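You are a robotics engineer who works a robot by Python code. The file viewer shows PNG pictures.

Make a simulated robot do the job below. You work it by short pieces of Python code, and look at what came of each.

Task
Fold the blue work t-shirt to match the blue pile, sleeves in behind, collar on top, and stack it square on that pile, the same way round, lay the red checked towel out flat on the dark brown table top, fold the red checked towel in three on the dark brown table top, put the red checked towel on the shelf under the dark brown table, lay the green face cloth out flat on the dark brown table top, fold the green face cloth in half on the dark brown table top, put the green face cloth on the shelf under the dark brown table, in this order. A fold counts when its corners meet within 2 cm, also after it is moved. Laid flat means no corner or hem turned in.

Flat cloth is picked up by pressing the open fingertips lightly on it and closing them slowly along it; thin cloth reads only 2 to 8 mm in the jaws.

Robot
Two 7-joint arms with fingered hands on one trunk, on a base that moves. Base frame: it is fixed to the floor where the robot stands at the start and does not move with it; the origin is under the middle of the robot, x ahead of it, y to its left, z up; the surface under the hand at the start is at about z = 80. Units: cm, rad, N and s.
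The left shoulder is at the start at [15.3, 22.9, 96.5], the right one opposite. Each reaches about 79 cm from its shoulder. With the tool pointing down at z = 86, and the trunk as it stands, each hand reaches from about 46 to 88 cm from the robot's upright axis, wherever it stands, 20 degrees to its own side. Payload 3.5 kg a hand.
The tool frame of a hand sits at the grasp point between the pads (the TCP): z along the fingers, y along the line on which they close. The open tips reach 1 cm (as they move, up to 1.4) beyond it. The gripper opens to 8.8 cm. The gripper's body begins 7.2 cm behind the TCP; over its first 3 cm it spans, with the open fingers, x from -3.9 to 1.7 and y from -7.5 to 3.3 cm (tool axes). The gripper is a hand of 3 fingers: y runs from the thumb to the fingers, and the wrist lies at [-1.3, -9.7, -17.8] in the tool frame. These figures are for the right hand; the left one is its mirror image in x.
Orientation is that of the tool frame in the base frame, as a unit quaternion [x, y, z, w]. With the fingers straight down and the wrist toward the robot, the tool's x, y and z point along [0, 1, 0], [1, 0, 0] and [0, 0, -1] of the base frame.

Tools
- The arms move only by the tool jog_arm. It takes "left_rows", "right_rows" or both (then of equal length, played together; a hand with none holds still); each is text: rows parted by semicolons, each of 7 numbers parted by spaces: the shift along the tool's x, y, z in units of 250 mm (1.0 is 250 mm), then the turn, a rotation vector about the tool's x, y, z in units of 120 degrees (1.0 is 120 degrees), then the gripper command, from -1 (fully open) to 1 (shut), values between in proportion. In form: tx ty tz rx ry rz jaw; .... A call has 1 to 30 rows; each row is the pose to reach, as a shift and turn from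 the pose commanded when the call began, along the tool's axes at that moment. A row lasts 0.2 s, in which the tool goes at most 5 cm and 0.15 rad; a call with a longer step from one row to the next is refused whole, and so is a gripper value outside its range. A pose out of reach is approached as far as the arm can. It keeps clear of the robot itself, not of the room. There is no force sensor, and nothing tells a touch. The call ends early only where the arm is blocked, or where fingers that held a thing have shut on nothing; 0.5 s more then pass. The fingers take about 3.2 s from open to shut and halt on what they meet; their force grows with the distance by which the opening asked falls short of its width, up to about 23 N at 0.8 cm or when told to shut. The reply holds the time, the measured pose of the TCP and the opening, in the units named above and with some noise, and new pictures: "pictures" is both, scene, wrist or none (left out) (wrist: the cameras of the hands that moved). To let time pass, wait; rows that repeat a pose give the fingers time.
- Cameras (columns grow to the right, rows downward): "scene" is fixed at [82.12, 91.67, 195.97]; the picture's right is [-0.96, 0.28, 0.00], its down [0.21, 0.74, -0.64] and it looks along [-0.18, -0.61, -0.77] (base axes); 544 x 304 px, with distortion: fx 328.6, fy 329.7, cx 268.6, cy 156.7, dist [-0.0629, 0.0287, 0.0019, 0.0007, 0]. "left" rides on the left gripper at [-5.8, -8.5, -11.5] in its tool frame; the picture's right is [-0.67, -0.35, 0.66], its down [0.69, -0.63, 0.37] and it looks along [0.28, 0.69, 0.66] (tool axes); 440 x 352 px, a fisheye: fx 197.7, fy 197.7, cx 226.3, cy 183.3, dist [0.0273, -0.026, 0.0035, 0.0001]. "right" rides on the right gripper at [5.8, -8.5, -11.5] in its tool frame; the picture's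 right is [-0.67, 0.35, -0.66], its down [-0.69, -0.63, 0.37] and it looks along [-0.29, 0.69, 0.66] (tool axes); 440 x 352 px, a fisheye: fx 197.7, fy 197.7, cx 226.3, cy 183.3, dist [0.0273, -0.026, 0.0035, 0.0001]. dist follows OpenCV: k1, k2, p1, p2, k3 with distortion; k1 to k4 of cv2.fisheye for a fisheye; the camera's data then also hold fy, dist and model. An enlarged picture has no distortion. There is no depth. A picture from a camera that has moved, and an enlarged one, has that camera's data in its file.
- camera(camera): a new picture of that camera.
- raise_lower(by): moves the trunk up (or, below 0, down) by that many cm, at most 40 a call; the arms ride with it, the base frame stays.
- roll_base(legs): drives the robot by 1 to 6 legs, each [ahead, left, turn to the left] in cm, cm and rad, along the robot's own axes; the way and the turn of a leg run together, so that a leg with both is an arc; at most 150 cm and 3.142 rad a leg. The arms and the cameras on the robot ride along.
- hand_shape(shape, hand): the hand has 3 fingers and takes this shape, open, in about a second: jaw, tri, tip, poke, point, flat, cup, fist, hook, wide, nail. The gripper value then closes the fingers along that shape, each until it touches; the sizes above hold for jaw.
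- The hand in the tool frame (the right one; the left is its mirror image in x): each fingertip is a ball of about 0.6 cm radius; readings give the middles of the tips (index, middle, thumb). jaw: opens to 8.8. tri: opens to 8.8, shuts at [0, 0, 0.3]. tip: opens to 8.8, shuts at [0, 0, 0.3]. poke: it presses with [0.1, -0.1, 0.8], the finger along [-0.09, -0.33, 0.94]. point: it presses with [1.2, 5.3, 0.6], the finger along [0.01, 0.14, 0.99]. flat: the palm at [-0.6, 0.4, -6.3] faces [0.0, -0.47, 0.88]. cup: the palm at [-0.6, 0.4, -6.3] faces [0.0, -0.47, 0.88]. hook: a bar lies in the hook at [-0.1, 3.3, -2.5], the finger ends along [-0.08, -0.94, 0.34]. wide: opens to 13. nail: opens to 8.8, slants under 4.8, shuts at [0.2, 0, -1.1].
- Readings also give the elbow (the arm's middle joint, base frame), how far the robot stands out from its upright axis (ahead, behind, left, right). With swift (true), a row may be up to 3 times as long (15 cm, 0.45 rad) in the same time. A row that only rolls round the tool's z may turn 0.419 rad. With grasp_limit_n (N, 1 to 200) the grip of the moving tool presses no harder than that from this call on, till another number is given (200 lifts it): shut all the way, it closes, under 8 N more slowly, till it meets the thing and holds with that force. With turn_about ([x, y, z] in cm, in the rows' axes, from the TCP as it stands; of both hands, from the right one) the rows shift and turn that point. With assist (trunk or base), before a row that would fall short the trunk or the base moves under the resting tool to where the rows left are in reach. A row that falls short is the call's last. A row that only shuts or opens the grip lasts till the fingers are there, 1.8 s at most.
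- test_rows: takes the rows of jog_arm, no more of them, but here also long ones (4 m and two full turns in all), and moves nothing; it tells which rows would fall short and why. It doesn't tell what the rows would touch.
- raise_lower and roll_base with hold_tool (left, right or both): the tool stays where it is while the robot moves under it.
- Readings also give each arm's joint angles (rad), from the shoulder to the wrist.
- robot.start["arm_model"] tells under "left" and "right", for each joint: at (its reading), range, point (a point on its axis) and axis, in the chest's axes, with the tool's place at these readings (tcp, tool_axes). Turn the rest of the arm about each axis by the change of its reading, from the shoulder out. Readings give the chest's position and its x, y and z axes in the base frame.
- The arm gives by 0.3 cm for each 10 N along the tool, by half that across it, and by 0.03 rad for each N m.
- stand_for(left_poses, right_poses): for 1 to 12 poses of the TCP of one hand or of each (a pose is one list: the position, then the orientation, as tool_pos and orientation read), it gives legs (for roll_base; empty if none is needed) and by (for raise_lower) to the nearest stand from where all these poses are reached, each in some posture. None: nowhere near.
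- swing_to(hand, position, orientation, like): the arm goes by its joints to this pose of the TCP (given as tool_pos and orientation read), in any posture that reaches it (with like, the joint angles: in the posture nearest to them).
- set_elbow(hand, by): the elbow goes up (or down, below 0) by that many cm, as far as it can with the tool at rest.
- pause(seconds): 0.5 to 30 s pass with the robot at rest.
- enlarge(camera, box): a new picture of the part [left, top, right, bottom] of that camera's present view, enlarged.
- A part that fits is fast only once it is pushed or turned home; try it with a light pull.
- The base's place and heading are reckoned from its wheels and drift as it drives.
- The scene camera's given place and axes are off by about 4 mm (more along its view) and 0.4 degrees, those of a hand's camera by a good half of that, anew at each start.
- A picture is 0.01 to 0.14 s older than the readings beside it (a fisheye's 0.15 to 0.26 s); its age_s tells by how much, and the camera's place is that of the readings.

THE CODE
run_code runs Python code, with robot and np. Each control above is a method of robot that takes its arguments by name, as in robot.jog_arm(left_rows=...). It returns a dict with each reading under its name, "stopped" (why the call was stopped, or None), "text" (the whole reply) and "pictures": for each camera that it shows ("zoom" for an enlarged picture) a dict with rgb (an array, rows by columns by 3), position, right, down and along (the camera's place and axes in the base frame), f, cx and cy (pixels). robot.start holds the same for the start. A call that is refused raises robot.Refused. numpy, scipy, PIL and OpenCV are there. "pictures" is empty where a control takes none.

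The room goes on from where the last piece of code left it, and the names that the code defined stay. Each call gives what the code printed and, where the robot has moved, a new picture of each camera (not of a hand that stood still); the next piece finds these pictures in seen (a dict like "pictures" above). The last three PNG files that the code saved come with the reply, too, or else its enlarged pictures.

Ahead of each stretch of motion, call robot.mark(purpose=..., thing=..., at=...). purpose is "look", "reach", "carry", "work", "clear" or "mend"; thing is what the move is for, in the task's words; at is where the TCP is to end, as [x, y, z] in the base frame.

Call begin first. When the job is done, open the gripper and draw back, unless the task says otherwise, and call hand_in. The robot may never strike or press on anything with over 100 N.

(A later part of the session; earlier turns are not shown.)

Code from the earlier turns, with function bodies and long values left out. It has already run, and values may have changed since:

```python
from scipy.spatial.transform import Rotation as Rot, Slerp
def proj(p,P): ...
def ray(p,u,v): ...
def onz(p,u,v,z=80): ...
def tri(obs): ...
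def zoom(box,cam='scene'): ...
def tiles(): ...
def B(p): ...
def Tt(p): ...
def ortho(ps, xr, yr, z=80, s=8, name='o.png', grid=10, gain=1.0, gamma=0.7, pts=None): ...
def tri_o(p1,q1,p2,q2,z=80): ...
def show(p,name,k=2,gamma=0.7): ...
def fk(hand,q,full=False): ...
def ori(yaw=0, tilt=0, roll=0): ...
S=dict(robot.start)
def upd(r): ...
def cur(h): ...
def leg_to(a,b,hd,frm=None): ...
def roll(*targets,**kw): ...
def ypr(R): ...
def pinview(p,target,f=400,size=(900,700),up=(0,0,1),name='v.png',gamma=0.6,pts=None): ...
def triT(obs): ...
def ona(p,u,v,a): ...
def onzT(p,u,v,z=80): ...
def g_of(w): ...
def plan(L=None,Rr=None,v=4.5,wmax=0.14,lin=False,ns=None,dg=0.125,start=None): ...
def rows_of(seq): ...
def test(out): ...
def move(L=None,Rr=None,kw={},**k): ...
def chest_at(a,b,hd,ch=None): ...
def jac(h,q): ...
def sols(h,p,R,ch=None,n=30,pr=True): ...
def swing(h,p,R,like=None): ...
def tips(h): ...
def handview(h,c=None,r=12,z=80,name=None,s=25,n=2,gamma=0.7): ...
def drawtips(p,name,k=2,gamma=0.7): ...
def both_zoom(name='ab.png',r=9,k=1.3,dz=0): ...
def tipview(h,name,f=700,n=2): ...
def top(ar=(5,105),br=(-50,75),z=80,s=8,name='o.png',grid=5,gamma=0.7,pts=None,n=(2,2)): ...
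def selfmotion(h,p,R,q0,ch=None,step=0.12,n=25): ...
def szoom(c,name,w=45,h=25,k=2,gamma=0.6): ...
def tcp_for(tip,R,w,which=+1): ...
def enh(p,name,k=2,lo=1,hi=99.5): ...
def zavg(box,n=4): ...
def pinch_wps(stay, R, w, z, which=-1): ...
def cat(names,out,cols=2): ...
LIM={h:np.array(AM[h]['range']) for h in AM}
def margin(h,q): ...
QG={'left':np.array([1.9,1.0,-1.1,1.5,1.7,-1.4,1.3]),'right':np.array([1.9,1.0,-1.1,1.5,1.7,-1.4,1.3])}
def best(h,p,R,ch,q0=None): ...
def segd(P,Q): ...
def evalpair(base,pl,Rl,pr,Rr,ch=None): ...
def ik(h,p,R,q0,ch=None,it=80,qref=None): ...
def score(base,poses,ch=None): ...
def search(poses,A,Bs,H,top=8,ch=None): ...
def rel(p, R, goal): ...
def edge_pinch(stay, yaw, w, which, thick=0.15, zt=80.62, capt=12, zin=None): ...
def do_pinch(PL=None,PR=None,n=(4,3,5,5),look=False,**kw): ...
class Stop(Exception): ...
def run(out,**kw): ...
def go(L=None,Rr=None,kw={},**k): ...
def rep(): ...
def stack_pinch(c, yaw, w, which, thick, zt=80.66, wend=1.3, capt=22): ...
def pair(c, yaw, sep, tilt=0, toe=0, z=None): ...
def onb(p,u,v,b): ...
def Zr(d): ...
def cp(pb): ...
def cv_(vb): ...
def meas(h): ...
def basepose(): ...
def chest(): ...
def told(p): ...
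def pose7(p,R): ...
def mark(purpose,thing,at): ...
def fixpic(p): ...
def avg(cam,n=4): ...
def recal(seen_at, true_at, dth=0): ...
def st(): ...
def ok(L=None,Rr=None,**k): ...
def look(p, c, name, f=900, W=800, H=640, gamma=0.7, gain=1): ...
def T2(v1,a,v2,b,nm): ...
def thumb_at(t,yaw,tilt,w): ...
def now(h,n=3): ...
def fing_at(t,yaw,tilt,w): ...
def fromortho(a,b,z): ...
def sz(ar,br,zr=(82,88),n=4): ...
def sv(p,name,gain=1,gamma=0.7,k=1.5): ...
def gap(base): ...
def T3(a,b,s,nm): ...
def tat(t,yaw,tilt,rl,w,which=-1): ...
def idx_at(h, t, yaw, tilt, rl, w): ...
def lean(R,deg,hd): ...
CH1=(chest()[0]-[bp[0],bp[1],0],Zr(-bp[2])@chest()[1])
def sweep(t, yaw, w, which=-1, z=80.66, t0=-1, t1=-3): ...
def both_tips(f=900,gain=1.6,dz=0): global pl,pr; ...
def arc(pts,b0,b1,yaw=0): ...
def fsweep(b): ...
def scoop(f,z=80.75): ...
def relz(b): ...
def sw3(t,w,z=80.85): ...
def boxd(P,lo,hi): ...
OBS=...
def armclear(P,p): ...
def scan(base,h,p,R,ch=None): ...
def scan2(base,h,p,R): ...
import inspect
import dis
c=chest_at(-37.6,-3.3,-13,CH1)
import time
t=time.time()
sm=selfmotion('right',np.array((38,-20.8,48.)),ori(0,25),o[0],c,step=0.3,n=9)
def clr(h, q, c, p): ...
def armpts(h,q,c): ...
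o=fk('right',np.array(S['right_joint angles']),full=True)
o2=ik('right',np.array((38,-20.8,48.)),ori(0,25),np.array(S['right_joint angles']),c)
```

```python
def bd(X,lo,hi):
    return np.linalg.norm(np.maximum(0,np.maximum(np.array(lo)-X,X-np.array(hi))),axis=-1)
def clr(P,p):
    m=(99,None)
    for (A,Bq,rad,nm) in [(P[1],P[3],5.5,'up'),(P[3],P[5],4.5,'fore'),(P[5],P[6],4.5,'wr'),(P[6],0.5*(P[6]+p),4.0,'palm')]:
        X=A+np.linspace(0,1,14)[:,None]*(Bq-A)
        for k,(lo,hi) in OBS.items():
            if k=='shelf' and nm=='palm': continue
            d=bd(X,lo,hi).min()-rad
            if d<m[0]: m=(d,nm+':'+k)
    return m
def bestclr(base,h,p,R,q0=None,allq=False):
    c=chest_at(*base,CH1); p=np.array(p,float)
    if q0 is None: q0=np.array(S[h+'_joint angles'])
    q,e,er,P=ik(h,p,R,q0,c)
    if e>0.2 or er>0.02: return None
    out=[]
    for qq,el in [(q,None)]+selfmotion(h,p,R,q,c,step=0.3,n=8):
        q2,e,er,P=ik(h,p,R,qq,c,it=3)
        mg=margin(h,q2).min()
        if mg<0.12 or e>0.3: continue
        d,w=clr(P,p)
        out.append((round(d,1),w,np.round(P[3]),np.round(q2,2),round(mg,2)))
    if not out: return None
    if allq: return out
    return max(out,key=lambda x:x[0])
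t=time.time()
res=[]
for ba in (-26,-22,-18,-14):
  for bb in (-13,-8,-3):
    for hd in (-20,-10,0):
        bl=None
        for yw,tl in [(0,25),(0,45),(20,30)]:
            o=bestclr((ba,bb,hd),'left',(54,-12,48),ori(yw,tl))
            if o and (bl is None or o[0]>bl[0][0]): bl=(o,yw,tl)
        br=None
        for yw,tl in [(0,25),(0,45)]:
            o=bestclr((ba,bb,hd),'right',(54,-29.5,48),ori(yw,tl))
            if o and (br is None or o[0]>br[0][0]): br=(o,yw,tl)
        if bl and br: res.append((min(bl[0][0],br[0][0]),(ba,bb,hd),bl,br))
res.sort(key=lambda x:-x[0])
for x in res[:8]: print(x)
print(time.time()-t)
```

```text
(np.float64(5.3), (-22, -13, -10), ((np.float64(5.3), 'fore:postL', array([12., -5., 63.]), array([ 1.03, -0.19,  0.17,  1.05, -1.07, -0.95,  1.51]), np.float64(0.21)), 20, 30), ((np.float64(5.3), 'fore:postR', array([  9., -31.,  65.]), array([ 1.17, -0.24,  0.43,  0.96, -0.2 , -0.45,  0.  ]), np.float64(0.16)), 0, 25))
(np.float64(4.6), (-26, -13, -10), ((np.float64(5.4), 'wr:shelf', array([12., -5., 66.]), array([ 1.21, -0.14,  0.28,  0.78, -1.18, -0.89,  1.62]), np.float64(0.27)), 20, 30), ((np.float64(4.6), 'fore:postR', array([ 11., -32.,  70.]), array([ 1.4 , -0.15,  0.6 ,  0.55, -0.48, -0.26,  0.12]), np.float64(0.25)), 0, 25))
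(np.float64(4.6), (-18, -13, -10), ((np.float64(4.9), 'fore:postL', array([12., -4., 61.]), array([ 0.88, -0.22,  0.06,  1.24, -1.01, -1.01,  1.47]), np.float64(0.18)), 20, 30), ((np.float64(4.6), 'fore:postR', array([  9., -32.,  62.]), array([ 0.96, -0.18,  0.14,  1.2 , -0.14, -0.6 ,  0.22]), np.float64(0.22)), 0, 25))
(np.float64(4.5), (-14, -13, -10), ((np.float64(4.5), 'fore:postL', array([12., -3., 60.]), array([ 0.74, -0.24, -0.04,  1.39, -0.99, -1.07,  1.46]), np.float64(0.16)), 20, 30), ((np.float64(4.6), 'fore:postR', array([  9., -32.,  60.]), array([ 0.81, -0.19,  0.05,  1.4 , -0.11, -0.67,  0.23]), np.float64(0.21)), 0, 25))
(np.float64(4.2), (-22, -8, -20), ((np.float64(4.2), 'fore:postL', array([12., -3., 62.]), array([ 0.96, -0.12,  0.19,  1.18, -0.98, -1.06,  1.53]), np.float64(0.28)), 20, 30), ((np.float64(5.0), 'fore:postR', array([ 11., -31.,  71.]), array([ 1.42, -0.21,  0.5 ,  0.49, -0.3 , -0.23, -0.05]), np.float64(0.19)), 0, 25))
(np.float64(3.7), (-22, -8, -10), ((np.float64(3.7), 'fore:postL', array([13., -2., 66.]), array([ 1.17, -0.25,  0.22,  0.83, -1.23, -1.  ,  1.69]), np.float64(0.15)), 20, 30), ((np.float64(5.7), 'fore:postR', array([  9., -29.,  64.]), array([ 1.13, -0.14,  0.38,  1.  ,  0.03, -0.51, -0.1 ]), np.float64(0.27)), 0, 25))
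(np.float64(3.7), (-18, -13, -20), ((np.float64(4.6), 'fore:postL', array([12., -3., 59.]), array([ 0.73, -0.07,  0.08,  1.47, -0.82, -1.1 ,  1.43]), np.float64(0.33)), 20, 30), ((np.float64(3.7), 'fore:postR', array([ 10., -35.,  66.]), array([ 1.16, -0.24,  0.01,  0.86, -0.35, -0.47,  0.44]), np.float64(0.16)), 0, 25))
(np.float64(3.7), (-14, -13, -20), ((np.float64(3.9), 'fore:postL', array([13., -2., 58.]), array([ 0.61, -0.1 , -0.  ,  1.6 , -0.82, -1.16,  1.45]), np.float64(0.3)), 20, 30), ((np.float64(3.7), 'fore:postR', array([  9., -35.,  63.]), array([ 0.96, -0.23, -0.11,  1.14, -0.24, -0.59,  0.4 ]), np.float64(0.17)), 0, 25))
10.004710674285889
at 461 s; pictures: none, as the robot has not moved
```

```python
t=time.time()
res=[]
for ba in (-24,-20,-16,-12):
  for bb in (-8,-3,3):
    for hd in (-20,-13,0):
        for yw,ln in [(90,35),(90,50),(80,45)]:
            o=bestclr((ba,bb,hd),'right',(55,-20.5,48),lean(ori(yw),ln,0))
            if o: res.append((o[0],(ba,bb,hd),yw,ln,o[1:]))
res.sort(key=lambda x:-x[0])
for x in res[:10]: print(x)
print(time.time()-t)
res=[]
for ba in (-26,-23,-20):
  for bb in (-13,-10,-7):
    for hd in (-20,-13,-6):
        bl=bestclr((ba,bb,hd),'left',(54.5,-11.5,48),ori(0,25))
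        br=bestclr((ba,bb,hd),'right',(54.5,-30.5,48),ori(0,25))
        if bl and br: res.append((min(bl[0],br[0]),(ba,bb,hd),bl,br))
res.sort(key=lambda x:-x[0])
for x in res[:6]: print(x)
```

```text
(np.float64(6.6), (-24, -3, 0), 90, 50, ('wr:shelf', array([ 14., -28.,  66.]), array([ 1.15,  0.23,  0.32,  0.84, -2.47,  1.07,  0.52]), np.float64(0.4)))
(np.float64(6.6), (-24, 3, 0), 90, 50, ('wr:shelf', array([ 15., -24.,  67.]), array([ 1.18,  0.3 ,  0.47,  0.76, -2.49,  1.19,  0.35]), np.float64(0.37)))
(np.float64(6.6), (-24, 3, 0), 80, 45, ('wr:shelf', array([ 15., -25.,  67.]), array([ 1.17,  0.31,  0.45,  0.76, -2.43,  1.14,  0.54]), np.float64(0.43)))
(np.float64(6.6), (-20, 3, 0), 90, 50, ('wr:shelf', array([ 14., -26.,  63.]), array([ 0.98,  0.3 ,  0.34,  1.07, -2.44,  1.21,  0.5 ]), np.float64(0.42)))
(np.float64(6.6), (-20, 3, 0), 80, 45, ('wr:shelf', array([ 14., -26.,  63.]), array([ 0.97,  0.31,  0.31,  1.07, -2.39,  1.16,  0.71]), np.float64(0.47)))
(np.float64(6.6), (-16, 3, -20), 90, 50, ('wr:shelf', array([ 15., -26.,  67.]), array([ 1.27, -0.03,  0.29,  0.73, -2.61,  1.14,  0.37]), np.float64(0.25)))
(np.float64(6.6), (-16, 3, -20), 80, 45, ('wr:shelf', array([ 15., -26.,  67.]), array([ 1.27, -0.01,  0.24,  0.73, -2.52,  1.08,  0.57]), np.float64(0.34)))
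(np.float64(6.6), (-16, 3, -13), 90, 50, ('wr:shelf', array([ 14., -27.,  64.]), array([ 1.09,  0.12,  0.16,  1.  , -2.5 ,  1.16,  0.52]), np.float64(0.36)))
(np.float64(6.6), (-16, 3, -13), 80, 45, ('wr:shelf', array([ 14., -27.,  64.]), array([ 1.08,  0.15,  0.11,  1.  , -2.42,  1.1 ,  0.73]), np.float64(0.44)))
(np.float64(6.6), (-16, 3, 0), 90, 50, ('wr:shelf', array([ 14., -27.,  61.]), array([ 0.82,  0.32,  0.24,  1.3 , -2.39,  1.19,  0.63]), np.float64(0.47)))
5.316227436065674
(np.float64(0.6), (-26, -13, -6), (np.float64(0.6), 'fore:postL', array([12., -1., 65.]), array([ 1.18, -0.1 ,  0.24,  0.88, -0.66, -0.57,  0.84]), np.float64(0.31)), (np.float64(4.2), 'fore:postR', array([ 10., -32.,  68.]), array([ 1.29, -0.1 ,  0.53,  0.75, -0.2 , -0.37, -0.01]), np.float64(0.3)))
(np.float64(0.4), (-23, -13, -6), (np.float64(0.4), 'fore:postL', array([11., -1., 63.]), array([ 1.05, -0.12,  0.15,  1.08, -0.56, -0.66,  0.8 ]), np.float64(0.28)), (np.float64(4.4), 'fore:postR', array([ 10., -31.,  65.]), array([ 1.14, -0.16,  0.44,  1.  , -0.1 , -0.49, -0.02]), np.float64(0.25)))
(np.float64(0.2), (-20, -13, -6), (np.float64(0.2), 'fore:postL', array([11., -0., 62.]), array([ 0.94, -0.14,  0.08,  1.24, -0.52, -0.73,  0.8 ]), np.float64(0.26)), (np.float64(4.5), 'fore:postR', array([ 10., -31.,  63.]), array([ 1.01, -0.19,  0.36,  1.19, -0.05, -0.57, -0.  ]), np.float64(0.21)))
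(np.float64(0.1), (-23, -13, -13), (np.float64(0.1), 'fore:postL', array([11.,  0., 61.]), array([ 0.92,  0.  ,  0.13,  1.27, -0.4 , -0.76,  0.81]), np.float64(0.4)), (np.float64(4.0), 'fore:postR', array([ 11., -33.,  68.]), array([ 1.32, -0.22,  0.51,  0.7 , -0.32, -0.33,  0.02]), np.float64(0.18)))
(np.float64(-0.1), (-26, -10, -6), (np.float64(-0.1), 'fore:postL', array([12.,  0., 67.]), array([ 1.25, -0.13,  0.27,  0.76, -0.84, -0.56,  0.99]), np.float64(0.27)), (np.float64(4.5), 'fore:postR', array([ 10., -31.,  67.]), array([ 1.26, -0.04,  0.48,  0.78, -0.03, -0.4 , -0.09]), np.float64(0.36)))
(np.float64(-0.1), (-23, -10, -6), (np.float64(-0.1), 'fore:postL', array([12.,  1., 64.]), array([ 1.11, -0.17,  0.18,  0.98, -0.71, -0.65,  0.9 ]), np.float64(0.23)), (np.float64(4.7), 'fore:postR', array([ 10., -30.,  64.]), array([ 1.12, -0.09,  0.41,  1.02,  0.03, -0.52, -0.07]), np.float64(0.31)))
at 461 s; pictures: none, as the robot has not moved
```

```python
for base in [(-19.6,-3.3,-13),(-17,-3.3,-13),(-14,-3.3,-13),(-19,0,-8),(-19,-3.3,-5),(-17,2,-8)]:
    for ln in (30,38,45):
        o=bestclr(base,'right',(55,-20.5,48),lean(ori(90),ln,0))
        print(base,ln,o)
```

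```text
(-19.6, -3.3, -13) 30 None
(-19.6, -3.3, -13) 38 (np.float64(2.6), 'up:table', array([ 18., -31.,  71.]), array([ 1.41,  0.14, -0.1 ,  0.52, -2.33,  1.02,  0.74]), np.float64(0.49))
(-19.6, -3.3, -13) 45 (np.float64(5.6), 'fore:postR', array([ 15., -31.,  68.]), array([ 1.31,  0.08,  0.06,  0.67, -2.45,  1.  ,  0.64]), np.float64(0.41))
(-17, -3.3, -13) 30 (np.float64(1.7), 'up:table', array([ 20., -34.,  71.]), array([ 1.39,  0.26, -0.44,  0.68, -2.17,  1.07,  1.01]), np.float64(0.64))
(-17, -3.3, -13) 38 (np.float64(2.9), 'fore:postR', array([ 17., -35.,  68.]), array([ 1.27,  0.24, -0.33,  0.84, -2.27,  1.  ,  0.97]), np.float64(0.6))
(-17, -3.3, -13) 45 (np.float64(4.0), 'fore:postR', array([ 15., -33.,  66.]), array([ 1.17,  0.17, -0.18,  0.92, -2.37,  0.98,  0.84]), np.float64(0.5))
(-14, -3.3, -13) 30 (np.float64(-0.4), 'fore:postR', array([ 20., -38.,  69.]), array([ 1.29,  0.4 , -0.64,  0.97, -2.09,  1.  ,  1.23]), np.float64(0.77))
(-14, -3.3, -13) 38 (np.float64(0.1), 'fore:postR', array([ 18., -39.,  67.]), array([ 1.19,  0.39, -0.56,  1.08, -2.16,  0.91,  1.19]), np.float64(0.7))
(-14, -3.3, -13) 45 (np.float64(1.3), 'fore:postR', array([ 16., -38.,  65.]), array([ 1.1 ,  0.34, -0.45,  1.13, -2.23,  0.86,  1.09]), np.float64(0.64))
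(-19, 0, -8) 30 (np.float64(1.9), 'up:table', array([ 19., -32.,  71.]), array([ 1.34,  0.39, -0.33,  0.69, -2.16,  1.14,  0.91]), np.float64(0.65))
(-19, 0, -8) 38 (np.float64(4.8), 'fore:postR', array([ 17., -32.,  68.]), array([ 1.22,  0.35, -0.19,  0.84, -2.26,  1.09,  0.86]), np.float64(0.6))
(-19, 0, -8) 45 (np.float64(5.8), 'fore:postR', array([ 15., -30.,  66.]), array([ 1.14,  0.26, -0.  ,  0.93, -2.37,  1.08,  0.72]), np.float64(0.49))
(-19, -3.3, -5) 30 (np.float64(1.8), 'fore:postR', array([ 20., -36.,  70.]), array([ 1.28,  0.46, -0.45,  0.84, -2.09,  1.06,  1.09]), np.float64(0.77))
(-19, -3.3, -5) 38 (np.float64(2.3), 'fore:postR', array([ 17., -35.,  67.]), array([ 1.16,  0.42, -0.32,  0.97, -2.19,  0.99,  1.04]), np.float64(0.67))
(-19, -3.3, -5) 45 (np.float64(3.5), 'fore:postR', array([ 15., -34.,  65.]), array([ 1.08,  0.34, -0.15,  1.04, -2.29,  0.97,  0.9 ]), np.float64(0.57))
(-17, 2, -8) 30 (np.float64(3.1), 'up:table', array([ 19., -33.,  69.]), array([ 1.24,  0.47, -0.38,  0.87, -2.13,  1.15,  0.98]), np.float64(0.73))
(-17, 2, -8) 38 (np.float64(4.5), 'fore:postR', array([ 17., -32.,  67.]), array([ 1.13,  0.42, -0.22,  0.99, -2.23,  1.11,  0.9 ]), np.float64(0.63))
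(-17, 2, -8) 45 (np.float64(5.8), 'fore:postR', array([ 15., -30.,  64.]), array([ 1.05,  0.31, -0.03,  1.05, -2.35,  1.11,  0.75]), np.float64(0.52))
at 461 s; pictures: none, as the robot has not moved
```

```python
b0=tuple(basepose())
def follow(h,wps,base=None,q0=None,n=4,verbose=True):
    base=base if base is not None else tuple(basepose())
    c=chest_at(*base,CH1); q=np.array(S[h+'_joint angles']) if q0 is None else q0
    p0,R0=meas(h)[:2]
    for p1,R1 in wps:
        p1=np.array(p1,float); dv=Rot.from_matrix(R1@R0.T).as_rotvec(); worst=(99,None); mm=9; em=0
        for s in np.linspace(0,1,n+1)[1:]:
            p=p0+s*(p1-p0); R=Rot.from_rotvec(dv*s).as_matrix()@R0
            q,e,er,P=ik(h,p,R,q,c); d=clr(P,p); 
            if d[0]<worst[0]: worst=d
            mm=min(mm,margin(h,q).min()); em=max(em,e)
        if verbose: print(h,np.round(p1,1),'e%.1f m%.2f'%(em,mm),'clr %.1f'%worst[0],worst[1],'elb',np.round(P[3]),np.round(q,2))
        p0,R0=p1,R1
    return q
print(meas('left'))
q=follow('left',[((39,-10,54),ori(0,25)),((19,-8,54),ori(0,20)),((17,3,52),ori(-15,18)),((22,13,51),ori(-30,15)),((30,15,51),ori(-40,15))])
c2=chest_at(-19.6,-3.3,-13,CH1); q2,e,er,P=ik('left',np.array((48,15,51.)),ori(-40,15),q,c2); print(clr(P,np.array((48,15,51.))),np.round(P))
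RS=lean(ori(90),42,0)
q=follow('right',[((40,-29,54),ori(10,25)),((37,-20.5,53),RS),((37,-20.5,48),RS)],n=8)
for o in bestclr((-19.6,-3.3,-13),'right',(55,-20.5,48),RS,q0=q,allq=True): print(o)
```

```text
(array([ 41.41575839, -10.26435243,  49.66      ]), array([[-4.07603400e-03,  9.05449367e-01,  4.24434717e-01],
       [ 9.99991517e-01,  3.43855855e-03,  2.26786058e-03],
       [ 5.93989308e-04,  4.24440360e-01, -9.05455702e-01]]))
left [ 39. -10.  54.] e0.0 m0.90 clr 1.5 fore:postL elb [13. 17. 75.] [ 1.5   0.62 -1.28  1.32  0.42 -1.41  2.1 ]
left [19. -8. 54.] e0.0 m0.49 clr 3.7 palm:postL elb [ 7. 22. 68.] [ 1.15  0.64 -1.17  2.02  0.55 -2.17  2.37]
left [17.  3. 52.] e0.0 m0.23 clr 10.1 palm:postL elb [ 6. 35. 77.] [ 1.14  1.17 -1.42  2.28  0.24 -1.59  2.26]
left [22. 13. 51.] e0.0 m0.25 clr 11.0 palm:postL elb [ 3. 40. 86.] [ 1.21  1.54 -1.54  2.1  -0.21 -0.71  2.13]
left [30. 15. 51.] e0.0 m0.50 clr 5.1 fore:table elb [ 4. 39. 85.] [ 1.22  1.49 -1.41  1.73 -0.54 -0.17  2.1 ]
(np.float64(-4.5), 'fore:table') [[-0. 10. 88.]
 [ 3. 16. 88.]
 [ 9. 23. 88.]
 [22. 39. 85.]
 [29. 36. 79.]
 [38. 25. 66.]
 [41. 22. 62.]]
right [ 40. -29.  54.] e0.0 m0.71 clr 3.3 wr:postR elb [ -0. -43.  77.] [ 1.58  0.66 -1.34  1.01  0.29 -0.36  1.39]
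right [ 37.  -20.5  53. ] e0.0 m0.82 clr 2.5 fore:table elb [  3. -39.  81.] [ 1.79  0.56 -1.75  0.9  -0.35  0.35  0.72]
right [ 37.  -20.5  48. ] e0.0 m0.60 clr 3.0 fore:table elb [  2. -36.  77.] [ 1.67  0.43 -1.65  0.64 -0.37  0.47  0.55]
(np.float64(-2.6), 'fore:table', array([ 20., -36.,  77.]), array([ 1.67,  0.42, -1.65,  0.63, -0.37,  0.47,  0.55]), np.float64(0.6))
(np.float64(4.1), 'fore:table', array([ 17., -33.,  70.]), array([ 1.36,  0.19, -0.27,  0.62, -2.16,  0.92,  0.78]), np.float64(0.59))
(np.float64(3.5), 'fore:postR', array([ 17., -34.,  70.]), array([ 1.38,  0.25, -0.47,  0.62, -1.96,  0.84,  0.82]), np.float64(0.59))
(np.float64(2.8), 'fore:postR', array([ 17., -35.,  71.]), array([ 1.41,  0.3 , -0.66,  0.63, -1.75,  0.77,  0.85]), np.float64(0.59))
(np.float64(1.9), 'up:table', array([ 18., -36.,  72.]), array([ 1.45,  0.34, -0.85,  0.63, -1.54,  0.69,  0.86]), np.float64(0.59))
(np.float64(0.9), 'up:table', array([ 18., -36.,  73.]), array([ 1.49,  0.38, -1.03,  0.63, -1.31,  0.63,  0.84]), np.float64(0.6))
(np.float64(-0.1), 'up:table', array([ 19., -36.,  74.]), array([ 1.54,  0.4 , -1.2 ,  0.63, -1.09,  0.57,  0.8 ]), np.float64(0.6))
(np.float64(-1.0), 'up:table', array([ 19., -36.,  75.]), array([ 1.58,  0.42, -1.36,  0.63, -0.85,  0.52,  0.74]), np.float64(0.6))
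(np.float64(-1.8), 'up:table', array([ 20., -36.,  76.]), array([ 1.63,  0.42, -1.5 ,  0.63, -0.61,  0.49,  0.65]), np.float64(0.6))
(np.float64(-3.4), 'fore:table', array([ 20., -36.,  77.]), array([ 1.71,  0.42, -1.78,  0.63, -0.14,  0.46,  0.43]), np.float64(0.6))
(np.float64(-4.0), 'fore:table', array([ 21., -35.,  78.]), array([ 1.75,  0.41, -1.92,  0.63,  0.1 ,  0.47,  0.32]), np.float64(0.6))
(np.float64(-4.3), 'fore:table', array([ 21., -35.,  79.]), array([ 1.79,  0.39, -2.06,  0.63,  0.33,  0.49,  0.2 ]), np.float64(0.5))
(np.float64(-4.5), 'fore:table', array([ 22., -34.,  80.]), array([ 1.82,  0.36, -2.21,  0.63,  0.56,  0.52,  0.09]), np.float64(0.35))
(np.float64(-4.5), 'fore:table', array([ 22., -33.,  80.]), array([ 1.86,  0.33, -2.38,  0.63,  0.78,  0.57, -0.  ]), np.float64(0.19))
at 461 s; pictures: none, as the robot has not moved
```

```python
q=follow('left',[((38.5,-11,53.5),ori(0,25)),((26,-11,55),ori(0,18)),((17,-9,58),ori(0,10)),((16,-7,72),ori(0,0)),((17,-4,90),ori(0,0)),((27,4,93),ori(0,5))])
print(robot.start['arm_model']['left'].keys() if isinstance(robot.start['arm_model']['left'],dict) else '')
print(LIM)
```

```text
left [ 38.5 -11.   53.5] e0.0 m0.89 clr 1.7 fore:postL elb [12. 16. 75.] [ 1.5   0.59 -1.28  1.3   0.41 -1.43  2.11]
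left [ 26. -11.  55.] e0.0 m0.73 clr 4.7 wr:postL elb [10. 19. 71.] [ 1.33  0.62 -1.16  1.79  0.63 -1.94  2.24]
left [17. -9. 58.] e0.0 m0.39 clr 8.0 palm:postL elb [ 7. 20. 67.] [ 1.15  0.58 -0.98  2.12  0.91 -2.41  2.37]
left [16. -7. 72.] e0.0 m0.00 clr 3.2 up:table elb [15. 21. 82.] [ 1.64  0.82 -0.93  2.28  2.06 -2.81  2.97]
left [17. -4. 90.] e0.0 m0.04 clr 4.8 up:table elb [14. 23. 98.] [ 2.15  1.06 -0.87  2.14  2.57 -2.75  2.84]
left [27.  4. 93.] e0.0 m0.00 clr 9.5 up:table elb [14. 27. 91.] [ 1.83  1.12 -0.47  1.95  2.34 -2.86  2.4 ]
dict_keys(['at', 'range', 'point', 'axis', 'slides', 'tcp', 'tool_axes'])
{'left': array([[-1.15192,  2.96706],
       [-0.40143,  2.56563],
       [-2.56563,  2.56563],
       [ 0.03491,  2.51327],
       [-2.86234,  2.86234],
       [-2.86234,  2.86234],
       [-3.00197,  3.00197]]), 'right': array([[-1.15192,  2.96706],
       [-0.40143,  2.56563],
       [-2.56563,  2.56563],
       [ 0.03491,  2.51327],
       [-2.86234,  2.86234],
       [-2.86234,  2.86234],
       [-3.00197,  3.00197]])}
at 461 s; pictures: none, as the robot has not moved
```

```python
mark('clear','red checked towel',(27,-20.8,55))
r=go(L=[((40.5,-10.3,55),ori(0,25),4.0)],Rr=[((40.8,-30.5,55),ori(0,25),4.0)])
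roll((-50.5,-3.3,-13))
rep()
for h in ['left','right']:
    print(h, np.round(Tt(cp(S[h+'_elbow'])),1))
vl=avg('left',4); vr=avg('right',4)
ortho([vl],(15,52),(-48,8),z=47.6,s=12,name='a.png',grid=5,gain=1.6)
ortho([vr],(15,52),(-48,8),z=47.6,s=12,name='b.png',grid=5,gain=1.6)
cat(['a.png','b.png'],'c.png')
```

```text
2 rows; err {'left': array([-0.08,  0.08, -0.01]), 'right': array([-0.04,  0.01,  0.08])} w {'left': 3.74, 'right': 3.88}
roll [[-12.58, -2.84, -0.001]] stopped None base [-50.3  -3.7 -12.9]
   left [ 27.41 -10.22  55.1 ] cmd z 0.00 ytr [ 0.2 25.2  0.1] tipz [55.82 55.78 53.66] [[-0.46, 2.59, 0.42], [0.89, 2.59, 0.47], [-0.01, -2.64, 0.35]] w 3.74
   right [ 27.73 -30.46  55.18] cmd z 0.00 ytr [ 0.3 25.1 -0.2] tipz [55.97 55.92 53.9 ] [[0.52, 2.59, 0.34], [-0.91, 2.54, 0.37], [-0.04, -2.56, 0.22]] w 3.88
left [-0.2 16.2 76.4]
right [-13.7 -43.1  76.7]
at 464 s; pictures: scene, right, left, c.png
```

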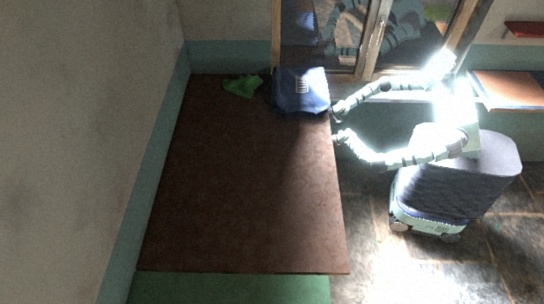

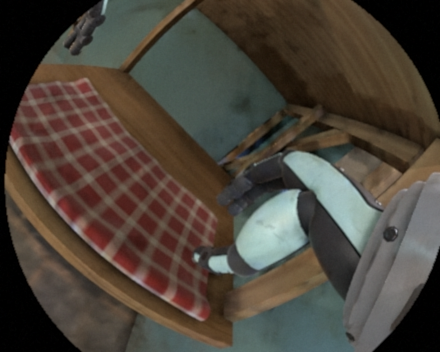

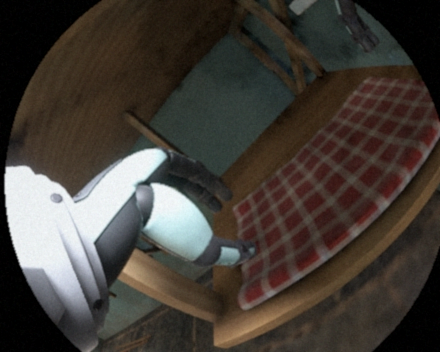

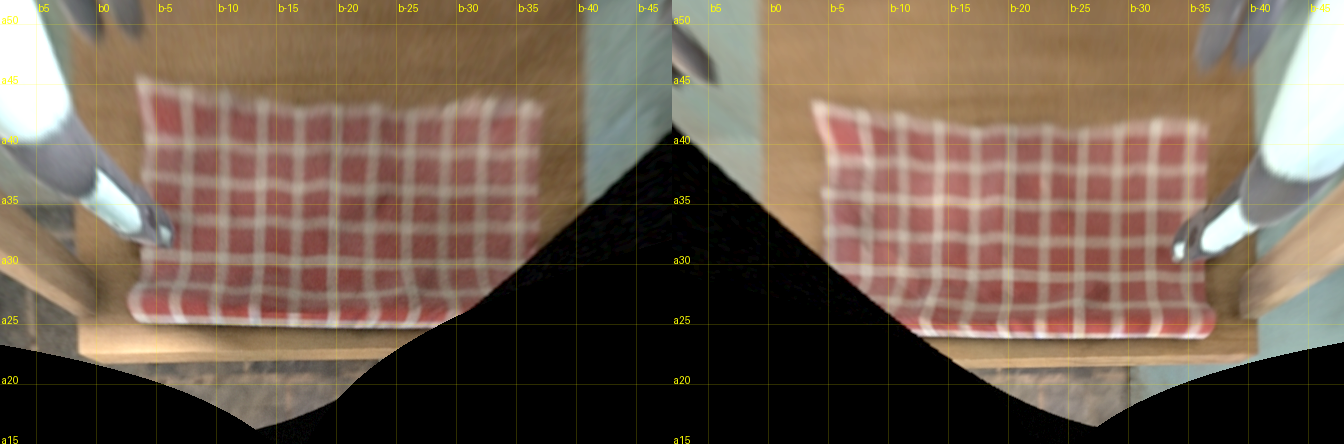

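```python
look(vl,(42,-5,47.8),'a.png',f=1100,W=640,H=480,gain=1.8)
look(vr,(42,-5,47.8),'b.png',f=1500,W=640,H=480,gain=1.6)
look(vl,(42,-36,47.8),'d.png',f=1500,W=640,H=480,gain=1.8)
look(vr,(42,-36,47.8),'e.png',f=1100,W=640,H=480,gain=1.6)
cat(['a.png','b.png','d.png','e.png'],'c.png')
```

```text
at 464 s; pictures: c.png
```

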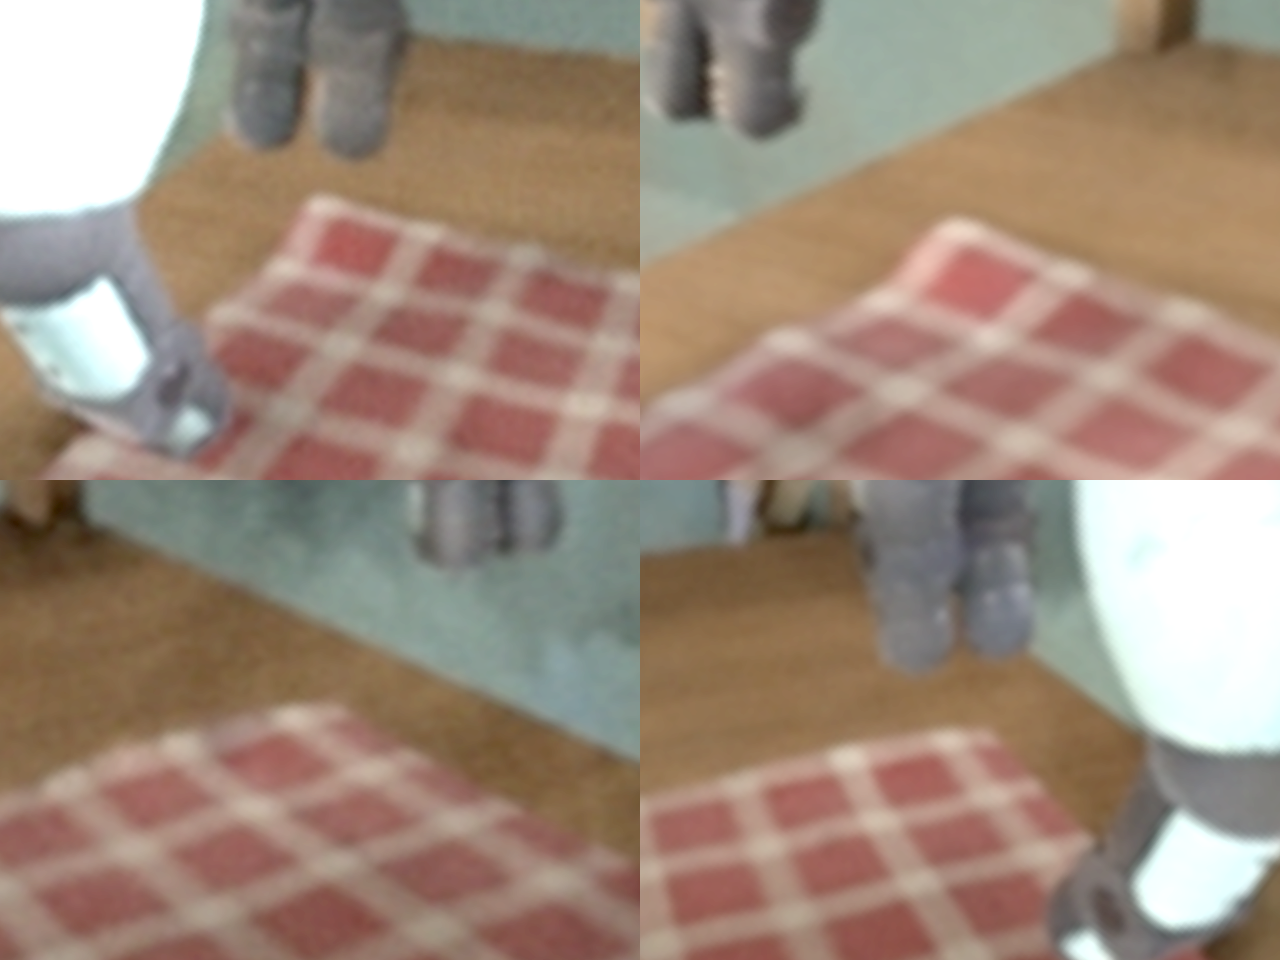

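```python
q=follow('left',[((17.5,-8,55),ori(0,22)),((17,5,52),ori(-20,18)),((24,12,50),ori(-45,15)),((32,12,48.5),ori(-60,15))])
q=follow('right',[((20,-30,55),ori(0,25)),((20,-27,54),lean(ori(30,10),20,0)),((21,-23,53.5),lean(ori(60,3),33,0)),((22,-20.5,53),RS)],n=8)
```

```text
left [17.5 -8.  55. ] e0.0 m0.76 clr 7.2 palm:postL elb [-1. 21. 74.] [ 1.38  0.75 -1.24  1.75  0.55 -1.77  2.24]
left [17.  5. 52.] e0.0 m0.59 clr 10.8 palm:postL elb [-5. 34. 81.] [ 1.32  1.26 -1.42  1.92  0.19 -0.96  2.01]
left [24. 12. 50.] e0.0 m0.69 clr 10.2 fore:table elb [-5. 34. 82.] [ 1.34  1.28 -1.42  1.37 -0.27  0.11  1.66]
left [32.  12.  48.5] e0.7 m0.05 clr 6.8 fore:table elb [-0. 18. 75.] [ 1.49  0.69 -1.34  0.08 -0.59  1.16  1.1 ]
right [ 20. -30.  55.] e0.0 m1.01 clr 0.9 up:win elb [-18. -49.  75.] [ 1.37  0.81 -1.14  1.51  0.25 -0.89  1.61]
right [ 20. -27.  54.] e0.0 m1.01 clr 0.3 up:win elb [-17. -49.  77.] [ 1.46  0.85 -1.33  1.39 -0.   -0.3   1.33]
right [ 21.  -23.   53.5] e0.0 m1.03 clr 0.7 up:win elb [-13. -46.  79.] [ 1.63  0.76 -1.53  1.23 -0.23  0.02  1.07]
right [ 22.  -20.5  53. ] e0.0 m0.82 clr 3.9 up:win elb [-10. -42.  82.] [ 1.79  0.64 -1.74  1.08 -0.45  0.23  0.87]
at 464 s; pictures: none, as the robot has not moved
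```

```python
q=follow('left',[((17.5,-8,55),ori(0,22)),((17,5,52),ori(-20,18)),((23,11,50),ori(-40,15)),((29,11,49.5),ori(-55,15))])
q=follow('right',[((27.7,-30,55),ori(0,25)),((27.7,-28,55),lean(ori(30,10),20,0)),((27.5,-24,54.5),lean(ori(60,3),33,0)),((26,-20.5,54),RS)],n=8)
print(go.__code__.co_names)
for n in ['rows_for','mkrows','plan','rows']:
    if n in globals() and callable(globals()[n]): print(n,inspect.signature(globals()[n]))
```

```text
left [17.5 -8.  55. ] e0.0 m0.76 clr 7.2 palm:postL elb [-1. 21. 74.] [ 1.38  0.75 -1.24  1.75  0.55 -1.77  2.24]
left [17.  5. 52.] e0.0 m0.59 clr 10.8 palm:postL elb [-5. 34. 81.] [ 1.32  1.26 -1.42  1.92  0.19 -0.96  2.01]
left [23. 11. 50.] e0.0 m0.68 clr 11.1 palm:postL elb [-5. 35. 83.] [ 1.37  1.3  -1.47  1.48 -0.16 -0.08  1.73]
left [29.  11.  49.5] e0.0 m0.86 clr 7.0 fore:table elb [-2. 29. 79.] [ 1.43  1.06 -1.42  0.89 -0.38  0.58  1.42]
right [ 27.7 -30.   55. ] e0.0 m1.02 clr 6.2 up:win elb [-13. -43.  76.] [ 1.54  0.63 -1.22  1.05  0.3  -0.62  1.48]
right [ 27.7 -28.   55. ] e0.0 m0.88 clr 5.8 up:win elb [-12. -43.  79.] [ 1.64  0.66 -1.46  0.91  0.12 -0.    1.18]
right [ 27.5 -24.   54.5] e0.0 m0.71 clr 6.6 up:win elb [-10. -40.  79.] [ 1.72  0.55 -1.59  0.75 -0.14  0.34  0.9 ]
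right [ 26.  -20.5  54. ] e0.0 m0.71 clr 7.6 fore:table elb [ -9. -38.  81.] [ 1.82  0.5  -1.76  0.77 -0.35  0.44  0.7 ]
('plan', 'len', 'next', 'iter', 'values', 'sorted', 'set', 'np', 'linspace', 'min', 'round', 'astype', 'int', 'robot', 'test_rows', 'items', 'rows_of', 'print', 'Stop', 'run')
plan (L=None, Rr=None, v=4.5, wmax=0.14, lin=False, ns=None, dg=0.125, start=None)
at 464 s; pictures: none, as the robot has not moved
```

```python
mark('look','red checked towel',(29,11,49.5))
r=go(L=[((17.5,-8,55),ori(0,22),3.8),((17,5,52),ori(-20,18),3.8),((23,11,50),ori(-40,15),3.8),((29,11,49.5),ori(-55,15),3.8)],
     Rr=[((27.7,-30,55),lean(ori(8,20),5,0),4.5),((27.7,-28,55),lean(ori(30,10),20,0),6),((27.5,-24,54.5),lean(ori(60,3),33,0),7.5),((26,-20.5,54),RS,8.8)])
rep()
for h in ['left','right']:
    print(h, np.round(Tt(cp(S[h+'_elbow'])),1), S[h+'_joint angles'])
vl=avg('left',5); vr=avg('right',3)
look(vl,(35,-5,47.5),'a.png',f=1300,W=1100,H=600,gain=1.8)
```

```text
17 rows; err {'left': array([ 0.05,  0.02, -0.03]), 'right': array([ 0.  ,  0.05, -0.04])} w {'left': 3.71, 'right': 8.19}
   left [29.05 11.02 49.47] cmd z 49.50 ytr [-54.8  14.8   0. ] tipz [49.72 49.74 48.46] [[-0.55, 2.49, 0.4], [0.93, 2.49, 0.38], [-0.01, -2.64, 0.35]] w 3.71
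   right [ 26.   -20.45  53.96] cmd z 54.00 ytr [ 89.8   0.  -42.1] tipz [53.39 54.3  53.91] [[0.53, 4.79, 0.3], [-0.94, 5.05, 0.4], [0.01, -4.97, 0.05]] w 8.19
left [-2.  28.8 80. ] [1.454, 1.059, -1.47, 0.887, -0.337, 0.571, 1.412]
right [ -9.7 -37.7  82. ] [1.829, 0.51, -1.787, 0.78, -0.288, 0.429, 0.67]
at 469 s; pictures: scene, right, left, a.png
```

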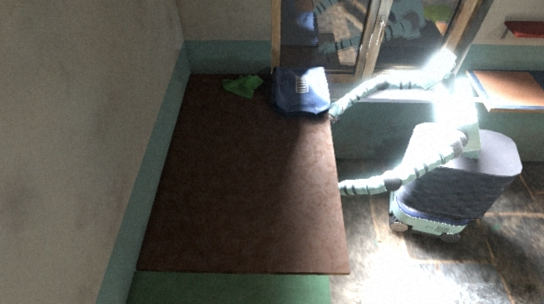

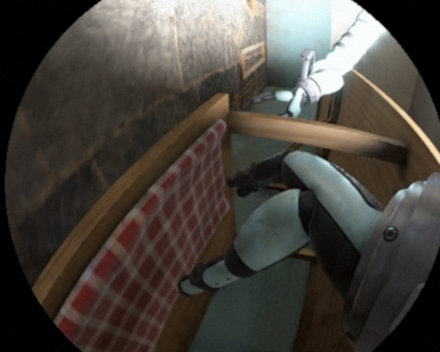

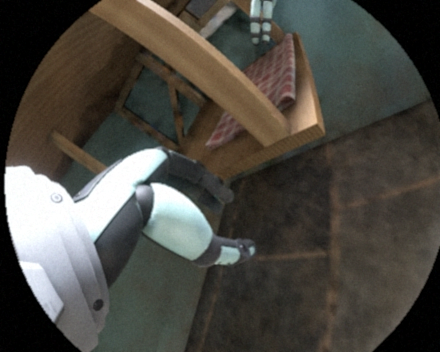

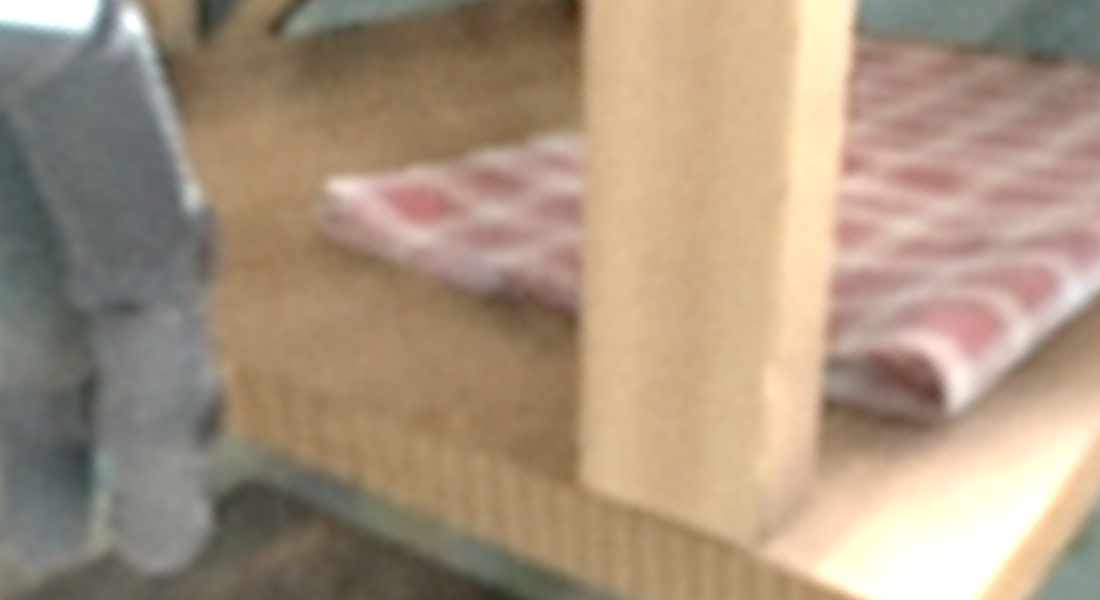

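```python
r=robot.enlarge(camera='left',box=[195,105,255,160])
from PIL import Image
im=r['pictures']['zoom']['rgb'].astype(float)
ims=[im]
for i in range(3): ims.append(robot.enlarge(camera='left',box=[195,105,255,160])['pictures']['zoom']['rgb'].astype(float))
im=np.mean(ims,0); print(im.shape)
im=np.clip(im/255*1.7,0,1)**0.75*255
Image.fromarray(im.astype(np.uint8)).resize((im.shape[1]*2,im.shape[0]*2),Image.BICUBIC).save('z.png')
```

```text
(440, 440, 3)
at 469 s; pictures: z.png
```

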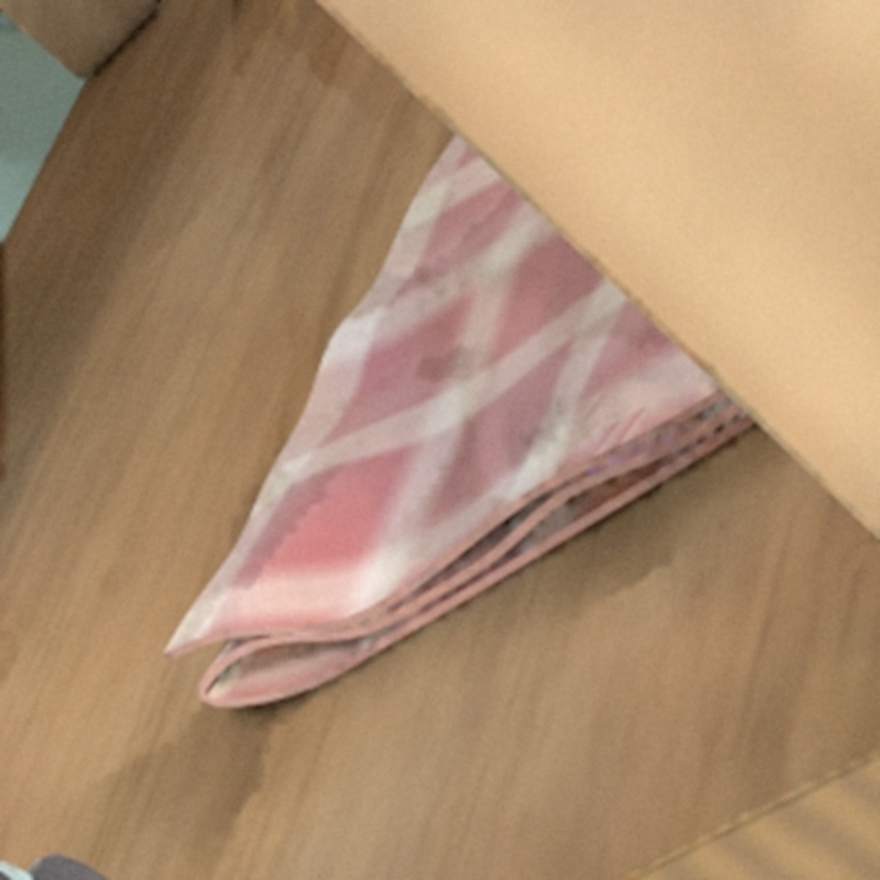

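```python
def ez(cam,box,name='z.png',n=3,gain=1.7,k=2,gamma=0.75):
    ps=[robot.enlarge(camera=cam,box=[int(x) for x in box])['pictures']['zoom'] for i in range(n)]
    im=np.mean([p['rgb'].astype(float) for p in ps],0)
    p=dict(ps[0]); p['rgb']=im.astype(np.uint8)
    im=np.clip(im/255*gain,0,1)**gamma*255
    Image.fromarray(im.astype(np.uint8)).resize((int(im.shape[1]*k),int(im.shape[0]*k)),Image.BICUBIC).save(name)
    return p
def ezat(cam,P,half=30,**kw):
    v=avg(cam,1); u=np.ravel(proj(v,np.array([P],float)))
    W,H=(544,304) if cam=='scene' else (440,352)
    x=np.clip(u[0],half,W-half); y=np.clip(u[1],half,H-half)
    return ez(cam,[x-half,y-half,x+half,y+half],**kw)
print(proj(vl,np.array([[26,-4,47.5]])))
p=ez('left',[262,72,322,132],gain=1.4)
```

```text
[[288.94480197 152.26884817]]
at 469 s; pictures: z.png
```

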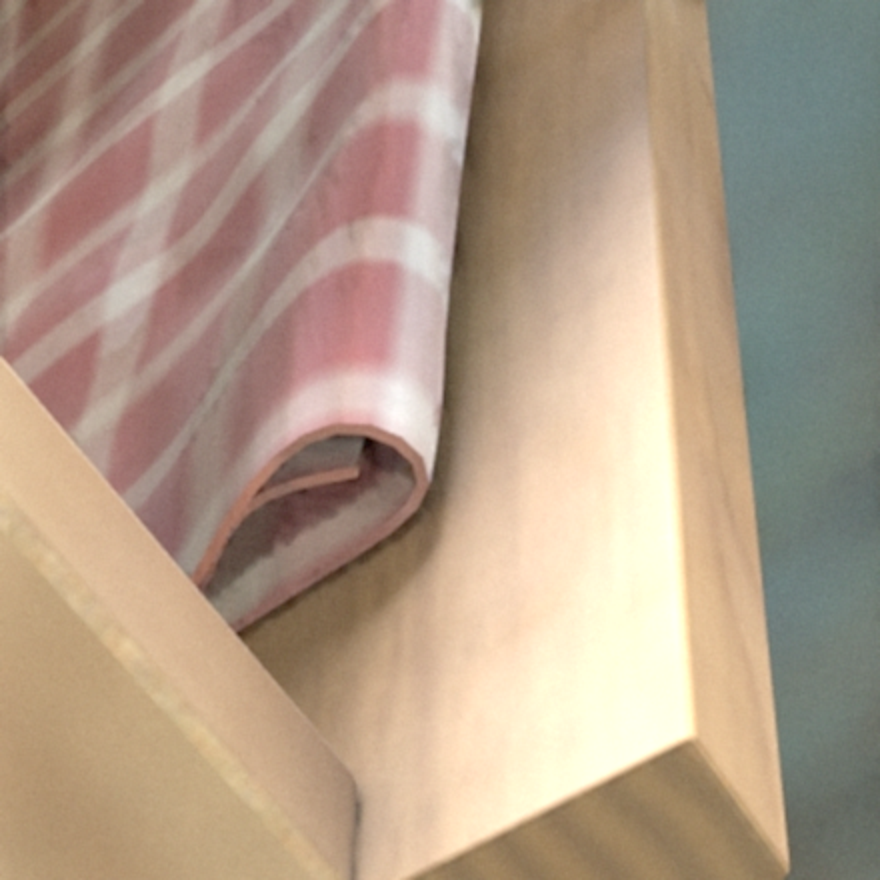

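```python
for o in bestclr((-19.6,-3.5,-13),'left',(59.7,11,49.5),ori(-55,15),allq=True): print(o)
print()
for o in bestclr((-19.6,-3.5,-13),'right',(56.7,-20.5,48),RS,allq=True): print(o)
print()
for o in bestclr((-19.6,-3.5,-13),'right',(55,-20.5,53),RS,allq=True)[:6]: print(o)
```

```text
(np.float64(-5.5), 'up:table', array([29., 29., 80.]), array([ 1.44,  1.07, -1.46,  0.89, -0.33,  0.57,  1.4 ]), np.float64(0.86))
(np.float64(-0.4), 'up:table', array([25., 26., 69.]), array([ 1.05,  0.69, -0.06,  0.88, -2.01,  1.1 ,  1.72]), np.float64(0.84))
(np.float64(-1.2), 'up:table', array([25., 27., 70.]), array([ 1.07,  0.77, -0.24,  0.88, -1.82,  1.  ,  1.76]), np.float64(0.84))
(np.float64(-2.4), 'up:table', array([25., 28., 72.]), array([ 1.09,  0.84, -0.42,  0.88, -1.61,  0.9 ,  1.78]), np.float64(0.84))
(np.float64(-3.8), 'up:table', array([26., 29., 73.]), array([ 1.13,  0.91, -0.61,  0.88, -1.41,  0.81,  1.77]), np.float64(0.85))
(np.float64(-5.1), 'up:table', array([27., 29., 75.]), array([ 1.18,  0.96, -0.79,  0.89, -1.2 ,  0.74,  1.74]), np.float64(0.85))
(np.float64(-5.5), 'up:table', array([27., 29., 76.]), array([ 1.24,  1.01, -0.96,  0.89, -0.98,  0.67,  1.68]), np.float64(0.85))
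(np.float64(-5.5), 'up:table', array([28., 29., 77.]), array([ 1.31,  1.04, -1.13,  0.89, -0.77,  0.62,  1.61]), np.float64(0.86))
(np.float64(-5.5), 'up:table', array([29., 29., 78.]), array([ 1.37,  1.06, -1.3 ,  0.89, -0.55,  0.59,  1.51]), np.float64(0.86))
(np.float64(-4.9), 'up:table', array([30., 28., 81.]), array([ 1.51,  1.07, -1.62,  0.89, -0.12,  0.57,  1.28]), np.float64(0.86))
(np.float64(-4.5), 'fore:table', array([30., 28., 82.]), array([ 1.58,  1.06, -1.78,  0.89,  0.09,  0.57,  1.16]), np.float64(0.79))
(np.float64(-4.5), 'fore:table', array([31., 27., 83.]), array([ 1.65,  1.04, -1.94,  0.89,  0.3 ,  0.6 ,  1.04]), np.float64(0.62))
(np.float64(-4.5), 'fore:table', array([32., 26., 83.]), array([ 1.71,  1.02, -2.11,  0.89,  0.5 ,  0.64,  0.93]), np.float64(0.45))
(np.float64(-4.5), 'fore:table', array([32., 25., 84.]), array([ 1.78,  0.98, -2.29,  0.89,  0.7 ,  0.69,  0.82]), np.float64(0.27))

(np.float64(-1.9), 'up:table', array([ 20., -30.,  75.]), array([ 1.67,  0.21, -1.68,  0.2 , -0.33,  0.73,  0.4 ]), np.float64(0.16))

(np.float64(-4.5), 'fore:table', array([ 21., -39.,  82.]), array([ 1.81,  0.56, -1.78,  0.9 , -0.28,  0.35,  0.68]), np.float64(0.78))
(np.float64(1.4), 'fore:postR', array([ 16., -37.,  71.]), array([ 1.37,  0.36, -0.58,  0.88, -2.04,  0.88,  1.1 ]), np.float64(0.76))
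(np.float64(0.4), 'fore:postR', array([ 17., -38.,  72.]), array([ 1.42,  0.43, -0.76,  0.89, -1.85,  0.78,  1.15]), np.float64(0.83))
(np.float64(-0.4), 'fore:postR', array([ 18., -39.,  74.]), array([ 1.48,  0.48, -0.94,  0.89, -1.65,  0.68,  1.18]), np.float64(0.86))
(np.float64(-1.6), 'fore:table', array([ 18., -40.,  75.]), array([ 1.54,  0.52, -1.12,  0.89, -1.44,  0.59,  1.17]), np.float64(0.86))
(np.float64(-3.0), 'fore:table', array([ 19., -40.,  77.]), array([ 1.6 ,  0.55, -1.28,  0.89, -1.22,  0.51,  1.13]), np.float64(0.86))
at 469 s; pictures: none, as the robot has not moved
```

```python
for base in [(-19,-3.5,-13),(-19,-0.5,-13),(-18,1.5,-13),(-17,1.5,-13),(-17,3,-13),(-19,2,-8)]:
    for z in (47.2,50):
        print(base,z,bestclr(base,'right',(55.5,-20.3,z),lean(ori(90),44,0)))
q=follow('left',[((17,12,53),ori(-30,15)),((16,14,72),ori(-10,5)),((18,14,90),ori(0,0)),((26,14,94),ori(0,0))])
```

```text
(-19, -3.5, -13) 47.2 (np.float64(4.3), 'fore:postR', array([ 17., -33.,  69.]), array([ 1.34,  0.18, -0.29,  0.61, -2.1 ,  0.86,  0.73]), np.float64(0.58))
(-19, -3.5, -13) 50 (np.float64(2.8), 'fore:postR', array([ 16., -35.,  69.]), array([ 1.33,  0.28, -0.45,  0.79, -2.06,  0.85,  0.94]), np.float64(0.68))
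(-19, -0.5, -13) 47.2 (np.float64(4.4), 'up:table', array([ 17., -31.,  70.]), array([ 1.34,  0.22, -0.23,  0.6 , -2.1 ,  0.92,  0.66]), np.float64(0.57))
(-19, -0.5, -13) 50 (np.float64(4.0), 'fore:postR', array([ 16., -33.,  69.]), array([ 1.31,  0.31, -0.39,  0.78, -2.07,  0.91,  0.85]), np.float64(0.71))
(-18, 1.5, -13) 47.2 (np.float64(5.4), 'up:table', array([ 16., -31.,  68.]), array([ 1.28,  0.28, -0.27,  0.71, -2.08,  0.94,  0.69]), np.float64(0.67))
(-18, 1.5, -13) 50 (np.float64(4.1), 'fore:postR', array([ 16., -33.,  69.]), array([ 1.27,  0.36, -0.4 ,  0.86, -2.05,  0.93,  0.86]), np.float64(0.76))
(-17, 1.5, -13) 47.2 (np.float64(4.8), 'fore:postR', array([ 16., -32.,  68.]), array([ 1.23,  0.32, -0.33,  0.81, -2.07,  0.93,  0.76]), np.float64(0.72))
(-17, 1.5, -13) 50 (np.float64(3.4), 'fore:postR', array([ 16., -34.,  68.]), array([ 1.23,  0.4 , -0.45,  0.94, -2.03,  0.91,  0.93]), np.float64(0.81))
(-17, 3, -13) 47.2 (np.float64(5.4), 'fore:postR', array([ 16., -31.,  68.]), array([ 1.23,  0.33, -0.29,  0.79, -2.07,  0.96,  0.72]), np.float64(0.73))
(-17, 3, -13) 50 (np.float64(4.1), 'fore:postR', array([ 16., -33.,  68.]), array([ 1.23,  0.41, -0.41,  0.93, -2.03,  0.95,  0.87]), np.float64(0.81))
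(-19, 2, -8) 47.2 (np.float64(5.2), 'fore:postR', array([ 16., -31.,  68.]), array([ 1.19,  0.4 , -0.26,  0.82, -2.04,  0.95,  0.74]), np.float64(0.78))
(-19, 2, -8) 50 (np.float64(3.9), 'fore:postR', array([ 16., -33.,  68.]), array([ 1.19,  0.48, -0.37,  0.95, -2.01,  0.93,  0.89]), np.float64(0.85))
left [17. 12. 53.] e0.0 m0.62 clr 8.3 fore:table elb [-7. 38. 86.] [ 1.34  1.48 -1.49  1.89  0.   -0.5   1.88]
left [16. 14. 72.] e0.0 m0.33 clr 6.8 palm:table elb [-11.  40.  96.] [ 2.    1.77 -1.61  2.19  1.25 -1.06  1.51]
left [18. 14. 90.] e0.0 m0.37 clr 6.6 palm:table elb [ -9.  37. 100.] [ 2.38  1.66 -1.45  1.87  1.97 -1.71  1.49]
left [26. 14. 94.] e0.0 m0.58 clr 14.8 palm:table elb [ -5.  32. 102.] [ 2.39  1.44 -1.42  1.42  1.98 -1.71  1.25]
at 469 s; pictures: none, as the robot has not moved
```

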